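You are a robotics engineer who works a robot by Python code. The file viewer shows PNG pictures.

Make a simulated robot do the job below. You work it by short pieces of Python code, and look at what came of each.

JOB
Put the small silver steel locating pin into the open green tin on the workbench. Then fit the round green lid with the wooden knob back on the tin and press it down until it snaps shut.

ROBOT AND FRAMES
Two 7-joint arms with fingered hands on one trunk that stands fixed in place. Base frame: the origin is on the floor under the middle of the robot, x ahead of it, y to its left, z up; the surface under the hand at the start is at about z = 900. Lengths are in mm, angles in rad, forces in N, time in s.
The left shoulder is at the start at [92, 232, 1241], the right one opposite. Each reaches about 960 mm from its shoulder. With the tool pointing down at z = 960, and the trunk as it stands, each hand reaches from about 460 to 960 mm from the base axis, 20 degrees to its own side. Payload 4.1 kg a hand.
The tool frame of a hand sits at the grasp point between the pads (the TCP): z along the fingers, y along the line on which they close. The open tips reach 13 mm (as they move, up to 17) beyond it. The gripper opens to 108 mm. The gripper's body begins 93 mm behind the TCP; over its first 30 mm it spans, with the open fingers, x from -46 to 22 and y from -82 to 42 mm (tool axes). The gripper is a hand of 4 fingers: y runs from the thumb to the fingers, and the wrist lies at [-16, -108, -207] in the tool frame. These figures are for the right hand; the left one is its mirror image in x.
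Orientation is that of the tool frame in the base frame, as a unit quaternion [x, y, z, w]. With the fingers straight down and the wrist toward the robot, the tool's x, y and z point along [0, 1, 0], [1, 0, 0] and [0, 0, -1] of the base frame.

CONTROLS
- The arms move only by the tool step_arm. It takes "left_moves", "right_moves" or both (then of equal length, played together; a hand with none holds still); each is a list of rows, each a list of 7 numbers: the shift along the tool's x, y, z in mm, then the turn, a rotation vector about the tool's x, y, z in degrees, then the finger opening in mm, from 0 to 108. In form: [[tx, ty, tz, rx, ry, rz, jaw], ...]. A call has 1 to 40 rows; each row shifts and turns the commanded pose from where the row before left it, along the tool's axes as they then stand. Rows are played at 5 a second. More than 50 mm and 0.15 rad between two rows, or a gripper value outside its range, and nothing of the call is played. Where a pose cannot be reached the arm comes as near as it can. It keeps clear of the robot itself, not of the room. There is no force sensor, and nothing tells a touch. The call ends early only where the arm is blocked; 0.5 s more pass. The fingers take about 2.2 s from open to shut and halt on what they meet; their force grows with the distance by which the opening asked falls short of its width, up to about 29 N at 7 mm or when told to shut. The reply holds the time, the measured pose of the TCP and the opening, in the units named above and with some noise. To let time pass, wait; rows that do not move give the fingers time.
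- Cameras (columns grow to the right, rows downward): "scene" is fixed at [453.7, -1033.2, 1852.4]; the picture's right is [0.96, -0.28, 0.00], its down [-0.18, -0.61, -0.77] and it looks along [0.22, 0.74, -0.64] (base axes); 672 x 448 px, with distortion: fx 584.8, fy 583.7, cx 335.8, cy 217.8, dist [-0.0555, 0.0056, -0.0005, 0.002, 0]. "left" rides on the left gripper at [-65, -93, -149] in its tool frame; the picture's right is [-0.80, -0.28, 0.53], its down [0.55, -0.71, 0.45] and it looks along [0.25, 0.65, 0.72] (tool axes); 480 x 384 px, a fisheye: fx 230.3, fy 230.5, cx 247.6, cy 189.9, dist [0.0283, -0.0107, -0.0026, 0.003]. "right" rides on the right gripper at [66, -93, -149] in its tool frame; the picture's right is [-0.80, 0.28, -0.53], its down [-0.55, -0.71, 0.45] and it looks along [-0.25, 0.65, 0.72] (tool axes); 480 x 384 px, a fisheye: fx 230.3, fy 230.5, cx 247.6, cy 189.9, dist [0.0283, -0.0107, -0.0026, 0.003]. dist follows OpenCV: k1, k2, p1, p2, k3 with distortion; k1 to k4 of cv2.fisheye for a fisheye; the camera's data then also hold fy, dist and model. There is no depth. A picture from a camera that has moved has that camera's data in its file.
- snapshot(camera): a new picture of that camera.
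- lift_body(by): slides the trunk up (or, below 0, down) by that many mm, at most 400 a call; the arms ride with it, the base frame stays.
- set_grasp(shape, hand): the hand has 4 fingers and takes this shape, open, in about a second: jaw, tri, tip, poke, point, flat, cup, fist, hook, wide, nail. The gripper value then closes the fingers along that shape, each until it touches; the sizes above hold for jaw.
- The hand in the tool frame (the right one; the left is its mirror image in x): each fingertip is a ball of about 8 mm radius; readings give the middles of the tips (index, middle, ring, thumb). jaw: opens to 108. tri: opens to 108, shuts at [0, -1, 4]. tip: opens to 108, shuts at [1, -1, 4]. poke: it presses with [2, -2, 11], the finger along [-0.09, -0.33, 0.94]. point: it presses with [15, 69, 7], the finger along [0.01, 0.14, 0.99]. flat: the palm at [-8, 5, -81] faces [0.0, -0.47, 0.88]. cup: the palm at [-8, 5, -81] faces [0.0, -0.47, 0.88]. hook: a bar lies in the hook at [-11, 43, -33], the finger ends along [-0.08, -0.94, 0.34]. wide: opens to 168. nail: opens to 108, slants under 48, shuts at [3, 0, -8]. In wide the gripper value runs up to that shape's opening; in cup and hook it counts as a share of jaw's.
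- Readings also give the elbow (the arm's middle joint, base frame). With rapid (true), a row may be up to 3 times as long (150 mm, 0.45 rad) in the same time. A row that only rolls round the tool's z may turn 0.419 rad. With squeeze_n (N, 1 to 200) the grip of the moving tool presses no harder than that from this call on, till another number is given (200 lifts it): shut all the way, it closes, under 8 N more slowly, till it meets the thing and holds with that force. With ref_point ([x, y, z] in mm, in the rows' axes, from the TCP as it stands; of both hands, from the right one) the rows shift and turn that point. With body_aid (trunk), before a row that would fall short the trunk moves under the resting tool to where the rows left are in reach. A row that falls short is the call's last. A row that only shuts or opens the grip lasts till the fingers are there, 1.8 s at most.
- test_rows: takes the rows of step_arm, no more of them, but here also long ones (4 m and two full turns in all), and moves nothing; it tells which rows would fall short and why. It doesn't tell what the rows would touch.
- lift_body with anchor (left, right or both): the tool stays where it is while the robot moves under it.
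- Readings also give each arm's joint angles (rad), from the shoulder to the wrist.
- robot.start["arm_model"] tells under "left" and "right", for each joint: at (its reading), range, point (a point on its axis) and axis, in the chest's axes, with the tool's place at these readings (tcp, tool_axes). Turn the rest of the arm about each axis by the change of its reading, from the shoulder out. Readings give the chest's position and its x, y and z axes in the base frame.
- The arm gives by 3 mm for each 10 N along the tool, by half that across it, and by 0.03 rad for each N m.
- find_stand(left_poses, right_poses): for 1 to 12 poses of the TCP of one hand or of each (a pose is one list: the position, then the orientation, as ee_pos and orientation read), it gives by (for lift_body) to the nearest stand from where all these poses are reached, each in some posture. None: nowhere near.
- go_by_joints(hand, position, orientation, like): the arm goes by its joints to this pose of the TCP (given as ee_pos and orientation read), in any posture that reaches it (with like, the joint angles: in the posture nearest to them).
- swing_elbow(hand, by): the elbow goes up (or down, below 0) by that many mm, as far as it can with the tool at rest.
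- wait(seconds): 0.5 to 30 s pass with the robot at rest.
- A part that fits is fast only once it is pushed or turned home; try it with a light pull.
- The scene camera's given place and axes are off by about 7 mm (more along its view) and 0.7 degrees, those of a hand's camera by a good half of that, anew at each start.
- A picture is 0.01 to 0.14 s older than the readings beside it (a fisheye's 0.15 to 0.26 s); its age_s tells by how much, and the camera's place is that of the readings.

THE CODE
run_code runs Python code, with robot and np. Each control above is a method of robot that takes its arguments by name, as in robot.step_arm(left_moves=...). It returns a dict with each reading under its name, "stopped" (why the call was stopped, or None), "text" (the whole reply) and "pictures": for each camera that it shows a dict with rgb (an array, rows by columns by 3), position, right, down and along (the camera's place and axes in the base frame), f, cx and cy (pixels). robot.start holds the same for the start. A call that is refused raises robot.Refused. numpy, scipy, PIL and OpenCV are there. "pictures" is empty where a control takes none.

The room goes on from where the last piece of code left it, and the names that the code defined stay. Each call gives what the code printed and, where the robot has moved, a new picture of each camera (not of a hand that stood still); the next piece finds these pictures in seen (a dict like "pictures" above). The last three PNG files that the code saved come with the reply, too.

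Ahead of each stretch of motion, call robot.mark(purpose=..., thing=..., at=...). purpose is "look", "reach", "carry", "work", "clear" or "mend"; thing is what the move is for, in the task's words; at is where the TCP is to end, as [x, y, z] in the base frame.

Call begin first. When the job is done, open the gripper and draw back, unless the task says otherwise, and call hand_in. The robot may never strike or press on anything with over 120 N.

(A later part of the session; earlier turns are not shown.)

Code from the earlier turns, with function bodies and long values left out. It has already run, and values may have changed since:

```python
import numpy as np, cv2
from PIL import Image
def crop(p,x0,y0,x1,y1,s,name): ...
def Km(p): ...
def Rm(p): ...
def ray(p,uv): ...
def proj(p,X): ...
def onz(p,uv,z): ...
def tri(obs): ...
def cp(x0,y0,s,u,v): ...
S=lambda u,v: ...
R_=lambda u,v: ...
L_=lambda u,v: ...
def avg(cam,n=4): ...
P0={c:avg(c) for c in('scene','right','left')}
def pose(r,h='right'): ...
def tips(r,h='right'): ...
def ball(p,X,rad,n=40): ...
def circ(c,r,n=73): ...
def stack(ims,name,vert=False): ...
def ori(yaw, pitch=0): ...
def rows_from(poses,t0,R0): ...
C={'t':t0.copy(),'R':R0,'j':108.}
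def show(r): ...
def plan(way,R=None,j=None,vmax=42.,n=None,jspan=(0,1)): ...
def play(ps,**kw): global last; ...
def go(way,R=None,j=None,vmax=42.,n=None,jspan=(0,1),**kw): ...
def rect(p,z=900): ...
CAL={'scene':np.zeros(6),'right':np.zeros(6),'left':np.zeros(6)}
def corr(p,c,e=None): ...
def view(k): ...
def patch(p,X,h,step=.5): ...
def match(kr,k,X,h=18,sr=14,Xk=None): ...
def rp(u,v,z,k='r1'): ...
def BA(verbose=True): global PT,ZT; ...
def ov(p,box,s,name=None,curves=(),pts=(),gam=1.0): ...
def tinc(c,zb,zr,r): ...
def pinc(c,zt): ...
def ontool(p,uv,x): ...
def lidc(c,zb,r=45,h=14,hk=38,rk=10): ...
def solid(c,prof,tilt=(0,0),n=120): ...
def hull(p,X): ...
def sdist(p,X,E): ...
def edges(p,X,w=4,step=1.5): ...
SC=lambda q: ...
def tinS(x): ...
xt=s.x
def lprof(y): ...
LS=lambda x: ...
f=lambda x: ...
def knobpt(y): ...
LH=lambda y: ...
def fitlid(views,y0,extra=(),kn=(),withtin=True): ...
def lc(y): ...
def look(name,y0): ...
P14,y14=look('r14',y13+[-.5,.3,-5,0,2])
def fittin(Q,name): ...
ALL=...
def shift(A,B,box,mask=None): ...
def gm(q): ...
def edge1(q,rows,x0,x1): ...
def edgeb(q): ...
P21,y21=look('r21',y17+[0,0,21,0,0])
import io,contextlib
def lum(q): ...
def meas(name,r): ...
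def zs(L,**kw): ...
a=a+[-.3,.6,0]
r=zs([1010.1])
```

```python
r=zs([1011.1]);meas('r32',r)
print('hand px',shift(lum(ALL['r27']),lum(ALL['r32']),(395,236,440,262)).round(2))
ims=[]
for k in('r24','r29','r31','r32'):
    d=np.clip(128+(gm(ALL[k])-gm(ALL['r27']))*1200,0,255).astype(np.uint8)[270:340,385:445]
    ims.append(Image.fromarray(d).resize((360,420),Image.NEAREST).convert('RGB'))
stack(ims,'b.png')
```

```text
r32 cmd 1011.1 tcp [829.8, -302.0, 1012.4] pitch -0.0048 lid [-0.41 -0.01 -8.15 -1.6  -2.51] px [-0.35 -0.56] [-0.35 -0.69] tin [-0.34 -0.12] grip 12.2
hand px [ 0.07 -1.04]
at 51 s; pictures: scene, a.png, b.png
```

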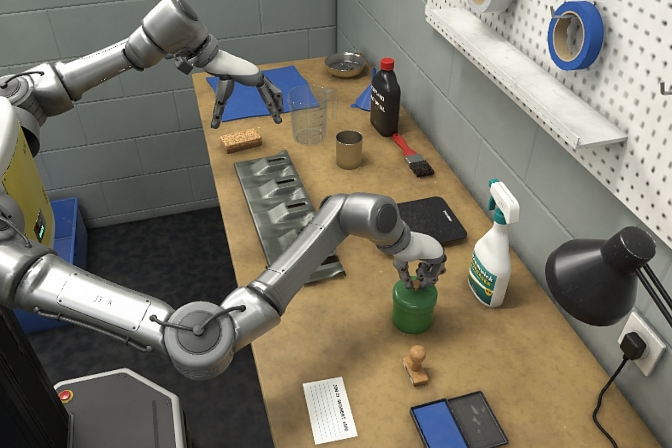

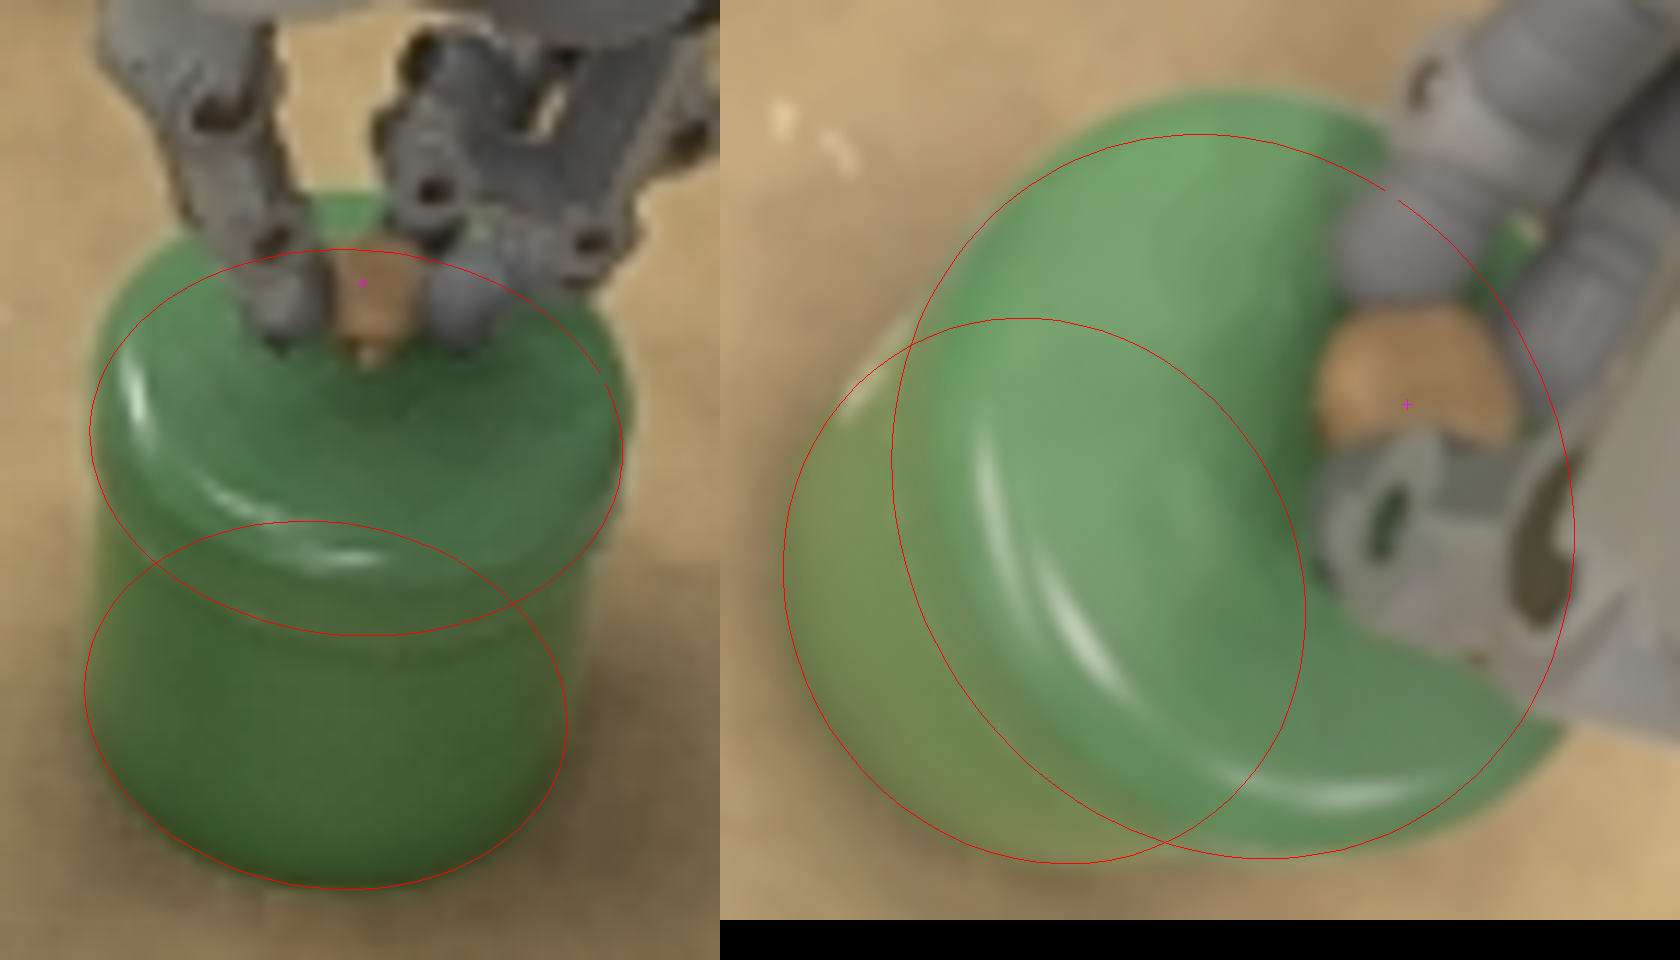

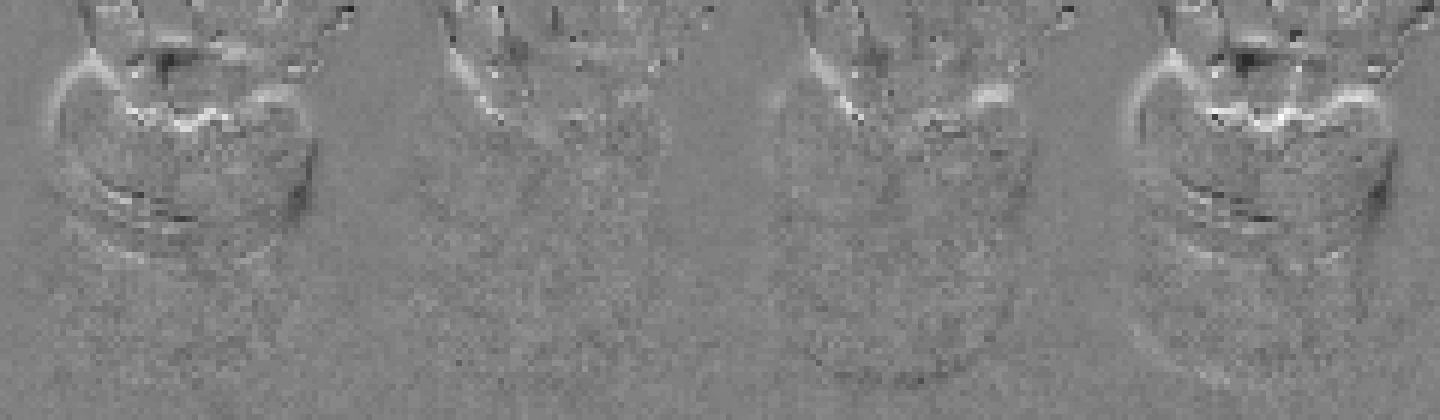

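```python
robot.mark(purpose='mend',thing='round green lid with the wooden knob',at=[830,-301.8,1052])
a=a+[-.2,.2,0]
r=go([np.r_[a[:2],1050]],n=5)
P33,y33=look('r33',y21+[0,0,-2,0,0])
print('tin px',shift(gm(P14),gm(P33),(388,318,440,338)).round(2))
```

```text
stopped None clock 52.5 pos [ 831.4 -301.3 1053. ] err [-0.4  0.8  3. ] rot err deg [ 0.16 -0.16 -0.08] grip 12.3
 tips [[10.2, 12.5, 3.8], [-9.6, 11.7, 2.5], [-26.7, -4.4, -71.0], [0.0, -14.1, 3.2]] joints [1.14, 0.815, -0.761, 1.354, 0.902, -1.316, 0.646] elbow [410.1, -432.9, 1163.0] chest [6.1, -1.9, 1216.4]
['disp', 'speck', 'speck2'] [ 0.21  0.35 -0.2 ]
lid [ 830.09 -301.01 1009.85    0.96   -0.24] sd [0.06 0.06 0.13 0.44 0.41] {'s': (52, np.float64(0.03), np.float64(0.17)), 'r': (109, np.float64(0.01), np.float64(0.13))}
offset to tin [-0.01  0.81] gap 30.96
tin px [-0.33 -0.12]
at 52 s; pictures: scene, right, a.png
```

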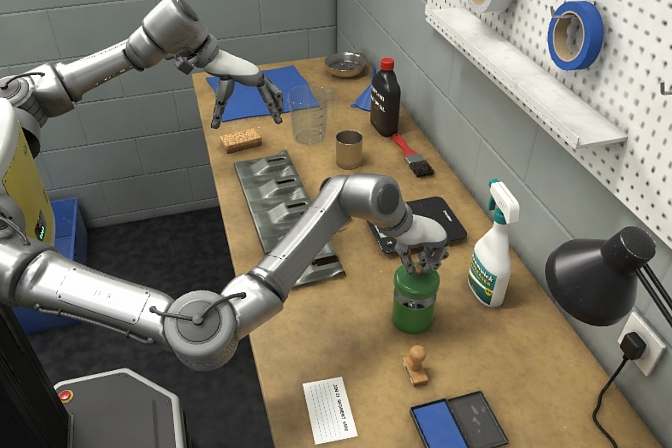

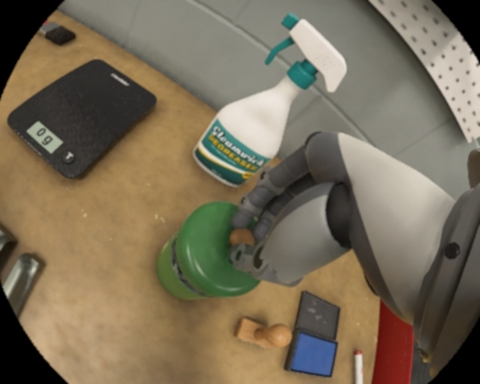

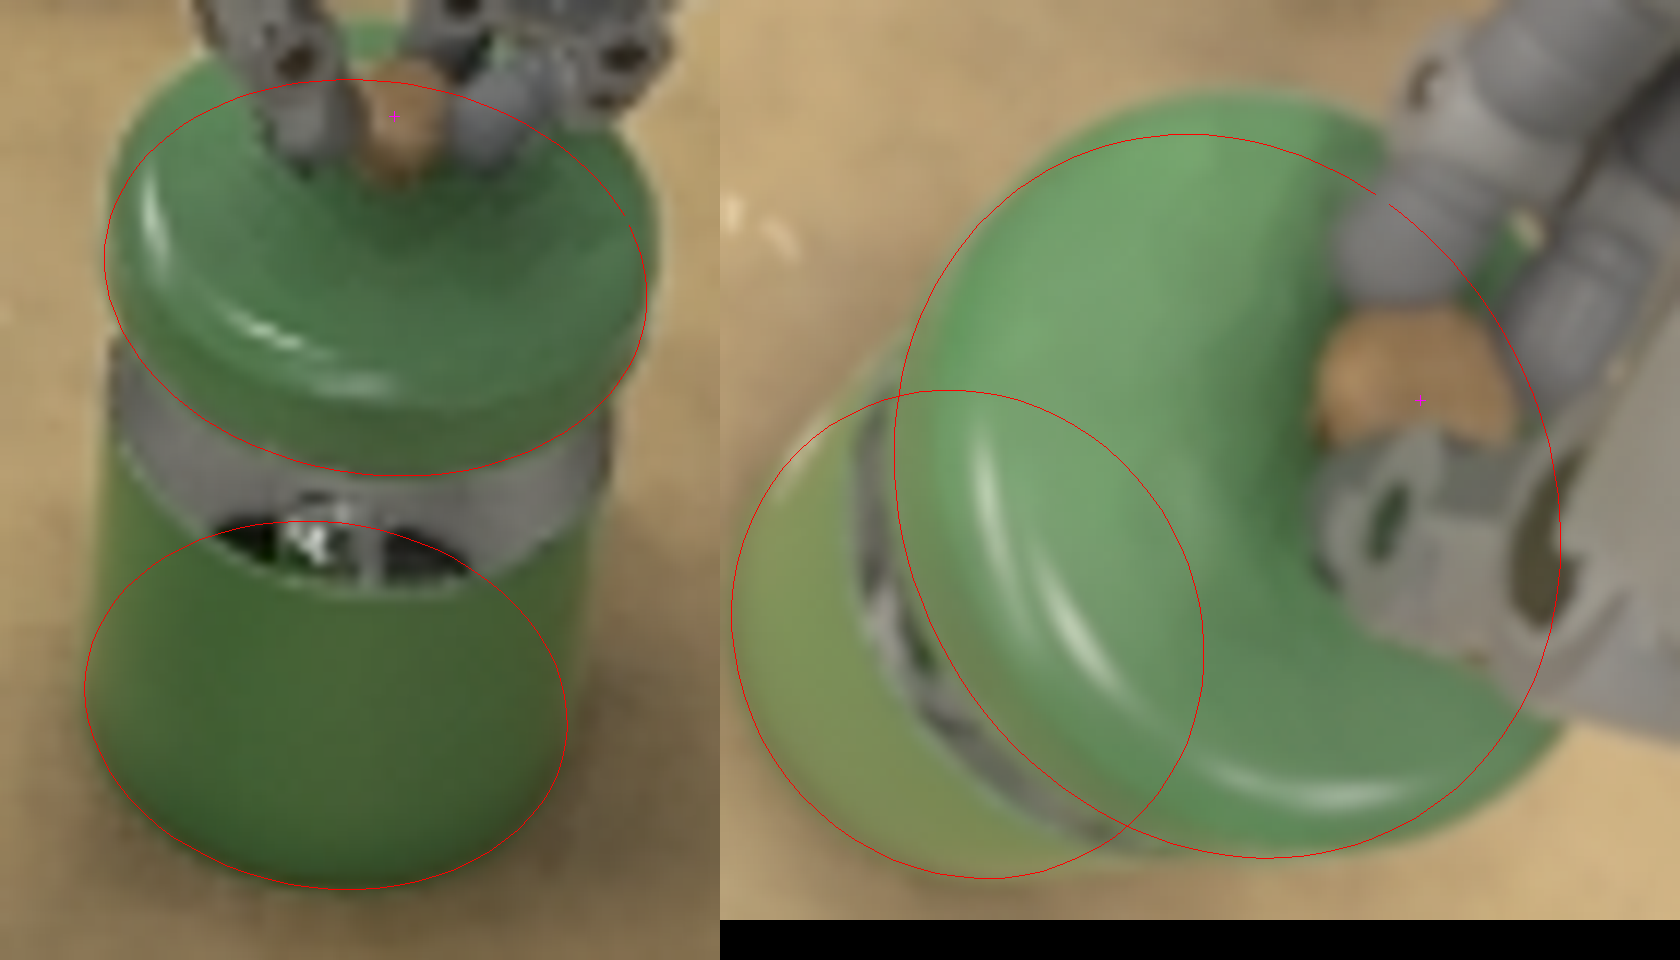

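```python
a=a+[-.3,-.4,0]
robot.mark(purpose='mend',thing='round green lid with the wooden knob',at=[829.7,-301.6,1011])
r=zs([1045,1037,1029,1023,1019,1015,1011.5,1008.5]);meas('r34',r)
robot.mark(purpose='work',thing='round green lid with the wooden knob',at=[829.7,-301.6,1009])
r=zs([1005.5,1002.5,999.5,997,997]);meas('r35',r)
```

```text
r34 cmd 1008.5 tcp [830.2, -301.7, 1012.4] pitch -0.0046 lid [-0.47  0.31 -9.35 -0.13 -1.65] px [-0.63 -0.46] [-0.71 -0.58] tin [-0.37 -0.13] grip 11.8
r35 cmd 997.0 tcp [830.5, -301.4, 1009.3] pitch -0.0024 lid [ -0.18   0.35 -10.19  -0.74  -1.62] px [-0.32 -0.19] [-0.35 -0.18] tin [-0.41 -0.13] grip 14.1
at 56 s; pictures: scene, right, a.png
```

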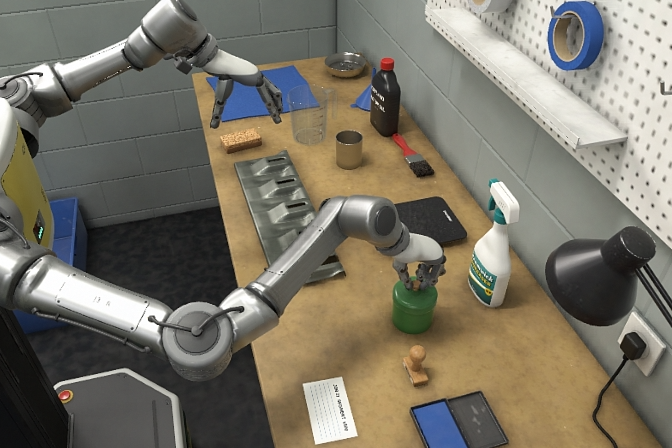

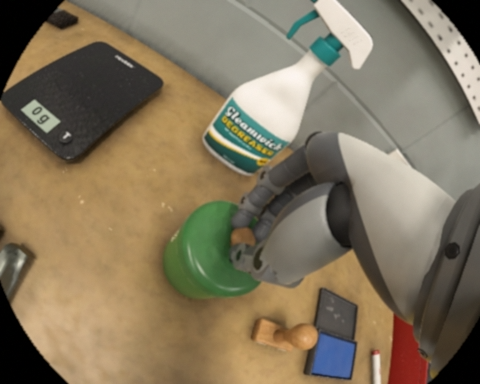

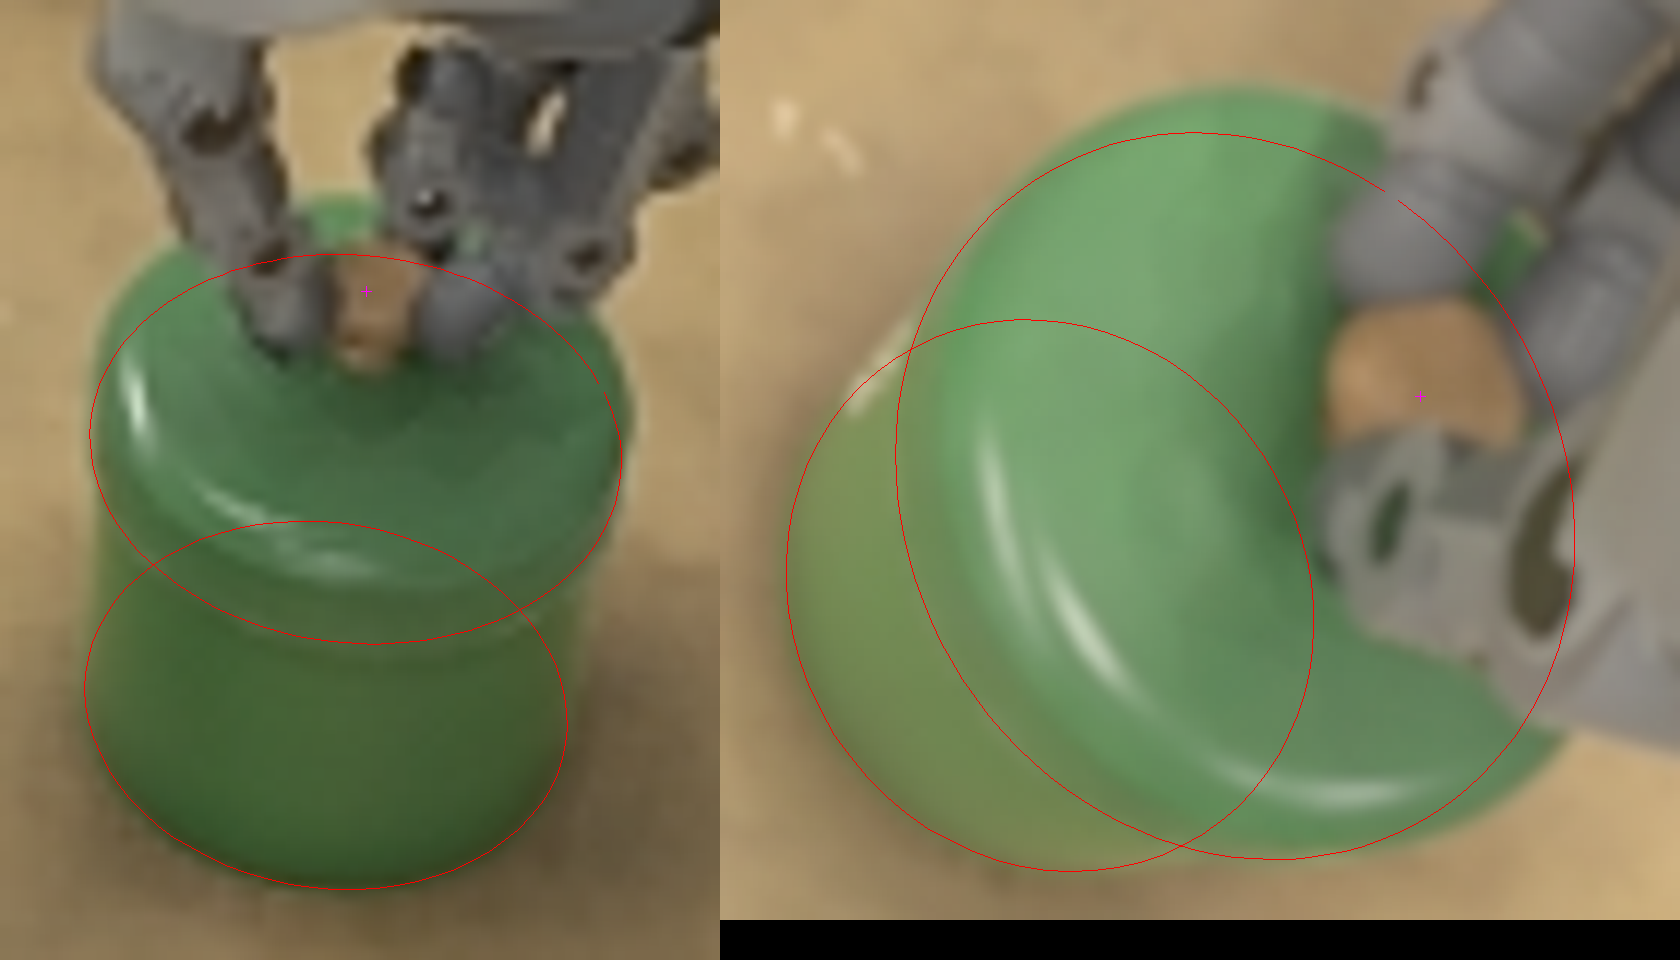

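```python
robot.mark(purpose='clear',thing='round green lid with the wooden knob',at=[829.7,-301.6,1009])
tg=np.r_[a[:2],1006.5]
r=play([(np.r_[a[:2],z],C['R'],9) for z in(1000.5,1004,1006.5)]+[(tg,C['R'],46)],squeeze_n=22)
meas('r36',r)
```

```text
stopped None clock 58.3 pos [ 829.8 -302.8 1008.2] err [-1.7 -0.3  1.7] rot err deg [ 0.08 -0.08  0.  ] grip 46.3
 tips [[8.5, 31.0, 4.5], [-10.2, 31.1, 4.1], [-27.5, -8.1, -60.0], [-3.6, -29.9, 2.8]] joints [1.073, 0.796, -0.77, 1.353, 0.855, -1.258, 0.656] elbow [404.1, -435.0, 1136.4] chest [6.9, -1.8, 1216.3]
r36 cmd 1006.5 tcp [829.8, -302.8, 1008.2] pitch -0.005 lid [ -0.16   0.36 -10.71   0.46  -1.15] px [-1.81  3.46] [-0.49 -0.16] tin [-0.43 -0.17] grip 46.3
at 58 s; pictures: scene, right, a.png
```

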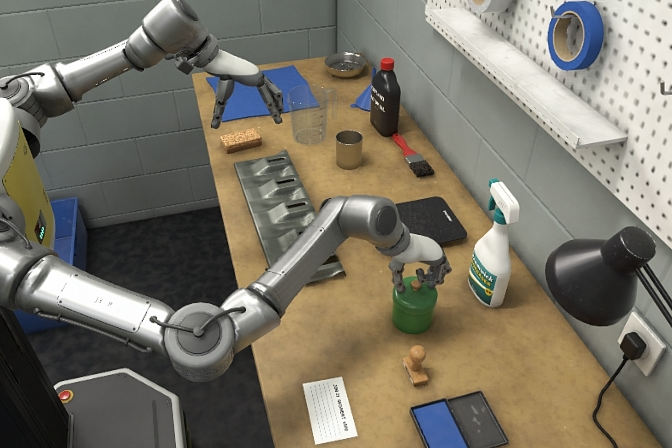

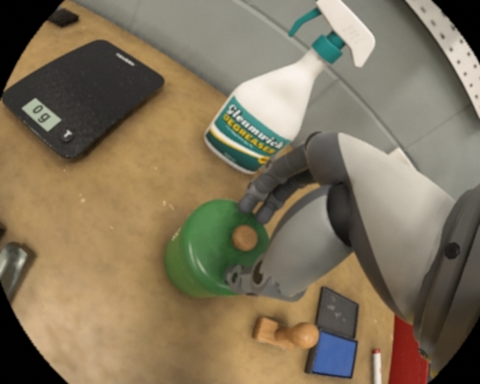

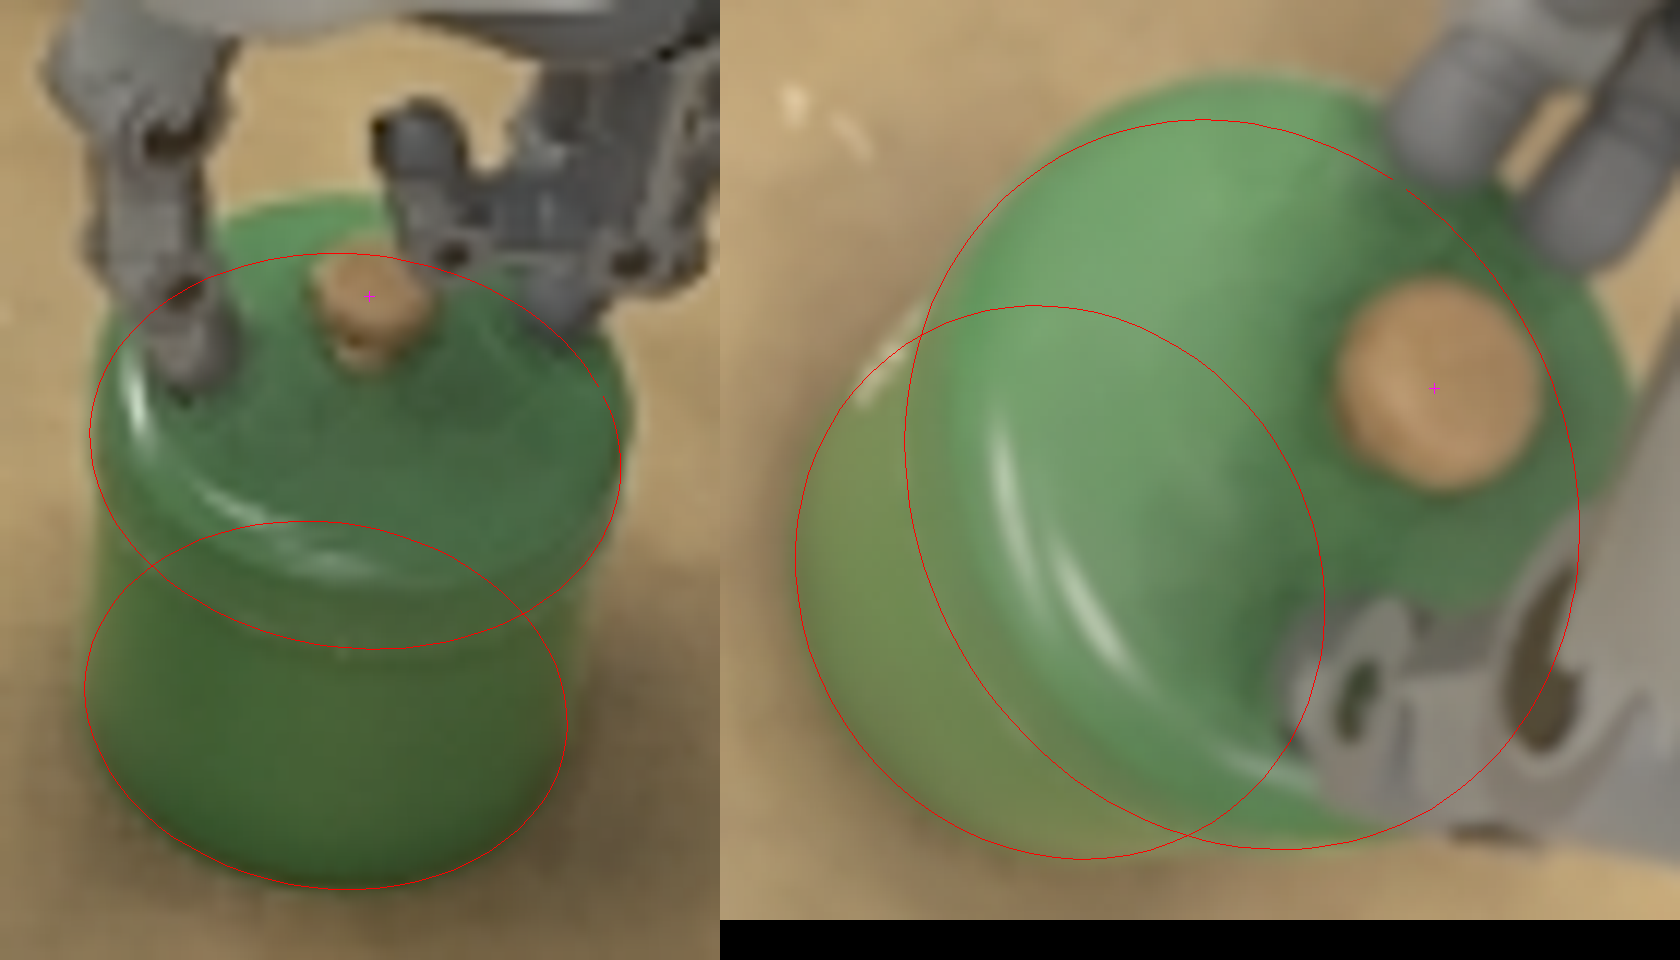

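```python
robot.mark(purpose='clear',thing='round green lid with the wooden knob',at=[700,-340,1150])
r=go([[828,-303,1050],[780,-318,1115],[700,-340,1150]],j=108,vmax=38,jspan=(.25,1))
PF={c:avg(c,6) for c in('scene','right')}
print('lid px',shift(gm(P14),gm(PF),(390,286,398,300)).round(2),shift(lum(P14),lum(PF),(399,298,425,312)).round(2),'tin',shift(gm(P14),gm(PF),(388,318,440,338)).round(2))
y=fitlid({'s':SC(PF),'r':corr(PF['right'],CAL['right'])},y14);print(y-[*xt[:2],ZT+76,0,0])
stack([ov(P0['scene'],(290,180,530,448),3),ov(PF['scene'],(290,180,530,448),3)],'a.png')
ov(PF['scene'],(385,265,445,340),12,'b.png',gam=.8)
```

```text
stopped None clock 60.6 pos [ 698.3 -339.1 1150. ] err [-1.7  0.9  0. ] rot err deg [-0.08 -0.08  0.  ] grip 93.8
 tips [[10.0, 53.7, 3.7], [-8.4, 53.2, 4.6], [-27.5, -8.1, -60.0], [-5.9, -53.9, 3.2]] joints [1.035, 1.122, -0.569, 1.878, 1.077, -1.56, 0.806] elbow [336.2, -528.8, 1198.3] chest [5.4, -1.9, 1219.9]
lid px [-0.44 -0.12] [-0.8  -0.81] tin [-0.35 -0.27]
lid [ 831.7  -300.96  968.51   -1.79   -0.17] sd [0.38 0.1  0.24 0.48 1.23] {'s': (43, np.float64(-0.21), np.float64(0.35)), 'r': (74, np.float64(0.06), np.float64(0.16))}
[  1.59180075   0.86185085 -10.37515631  -1.79015644  -0.17479632]
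at 61 s; pictures: scene, right, a.png, b.png
```

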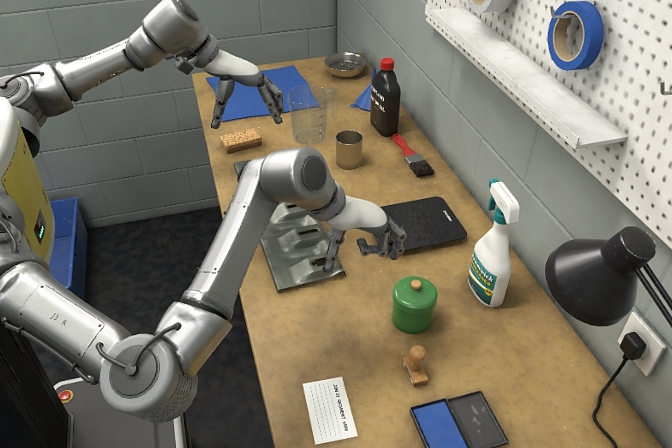

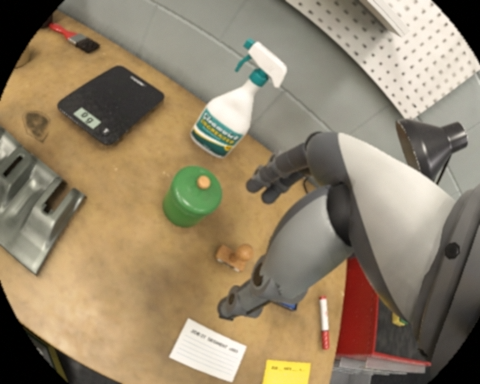

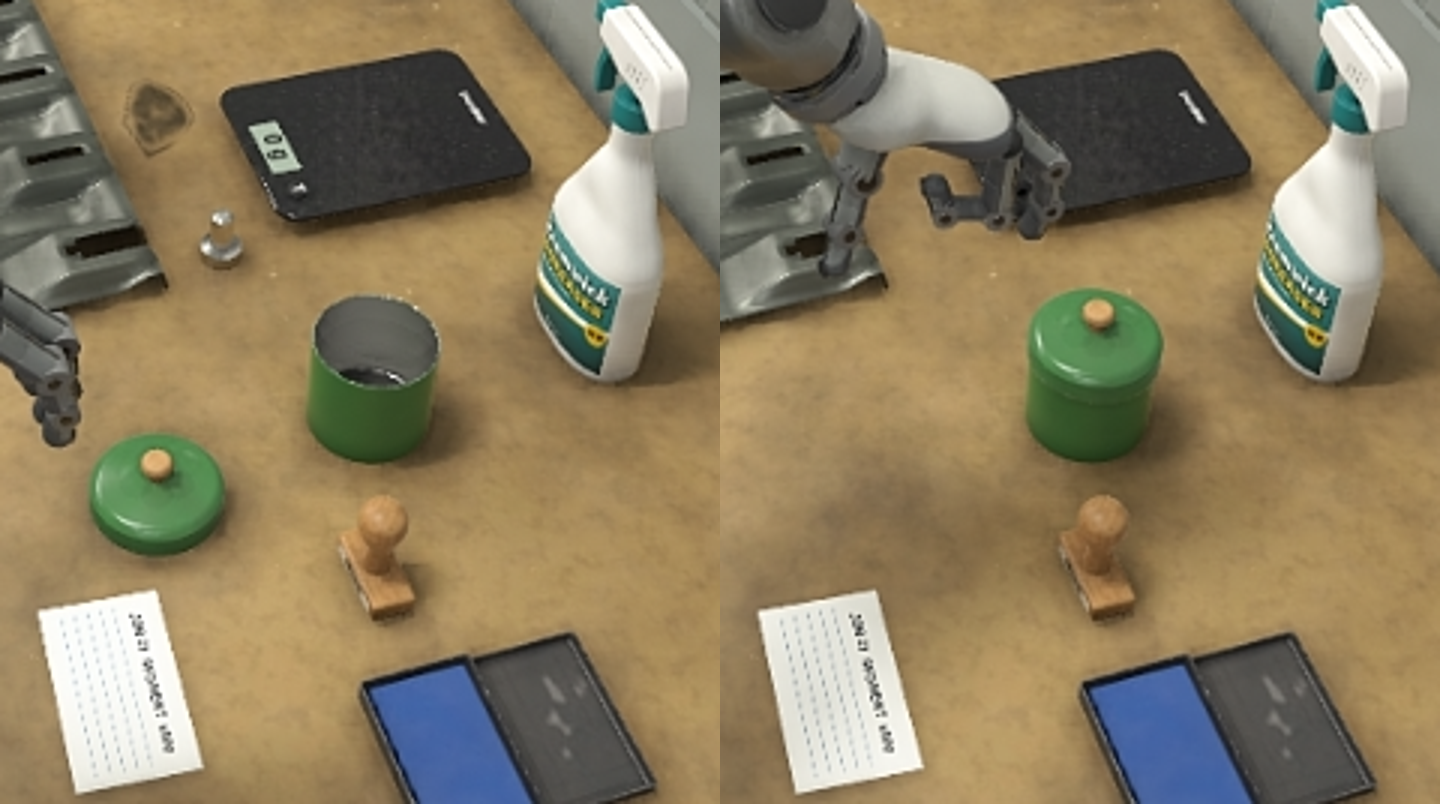

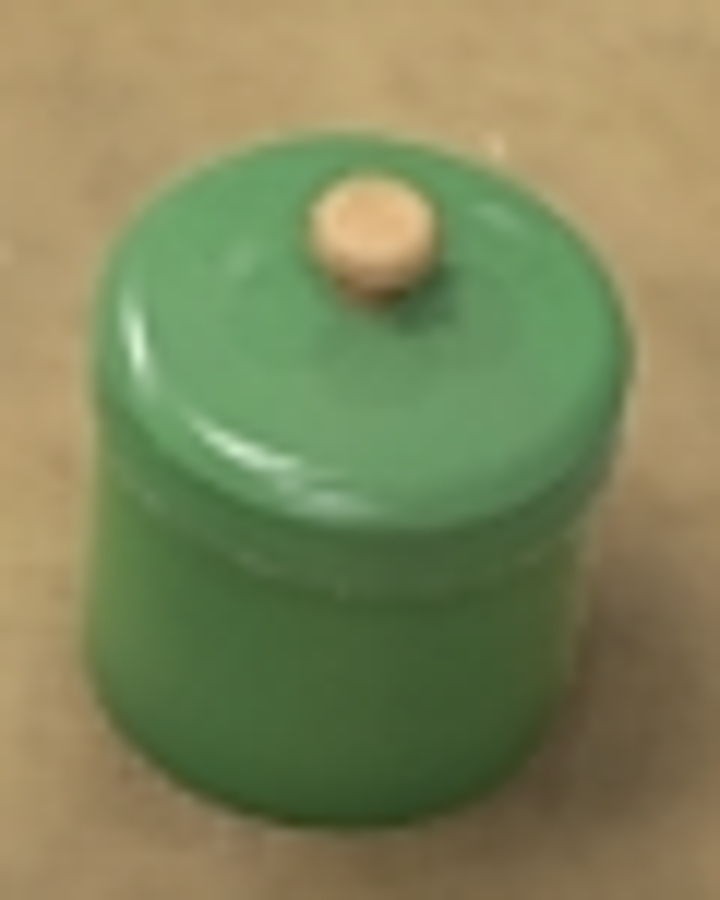

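```python
def col(q,rows,cols):
    a_=q['scene']['rgb'].astype(float);g=(a_[...,1]-a_[...,0])[rows[0]:rows[1],cols[0]:cols[1]].mean(1)
    g=(g-g[:2].mean())/(g[-2:].mean()-g[:2].mean());return rows[0]+(1-g).sum()
for k,q in[('unsnapped r24',ALL['r24']),('unsnapped r34',ALL['r34']),('snapped r27',ALL['r27']),('snapped r35',ALL['r35']),('released r36',ALL['r36']),('final',PF)]:
    print(k,'far edge row %.2f'%col(q,(272,280),(412,415)),'right edge',shift(gm(ALL['r36']),gm(q),(432,289,441,308)).round(2))
stack([ov(q['scene'],(390,270,442,322),9,gam=.7) for q in(ALL['r34'],ALL['r36'],PF)],'a.png')
```

```text
unsnapped r24 far edge row 275.10 right edge [ 0.03 -0.65]
unsnapped r34 far edge row 275.21 right edge [-0.23 -0.56]
snapped r27 far edge row 275.77 right edge [0.12 0.07]
snapped r35 far edge row 275.95 right edge [ 0.   -0.14]
released r36 far edge row 275.91 right edge [0. 0.]
final far edge row 275.80 right edge [ 0.2  -0.62]
at 61 s; pictures: a.png
```

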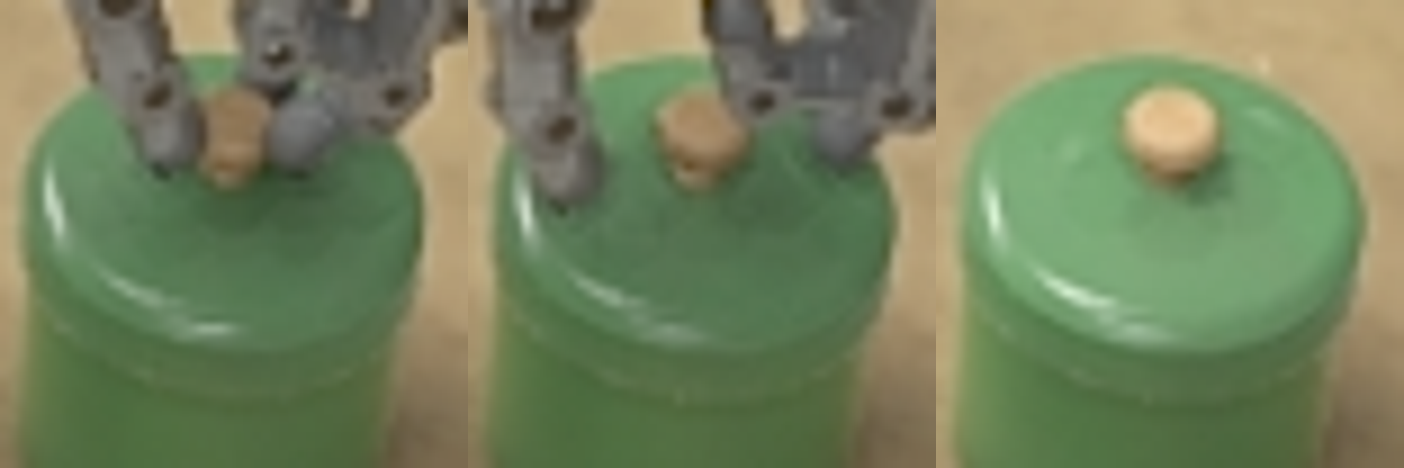

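Request:
hand_in()

```text
Handed in.
```

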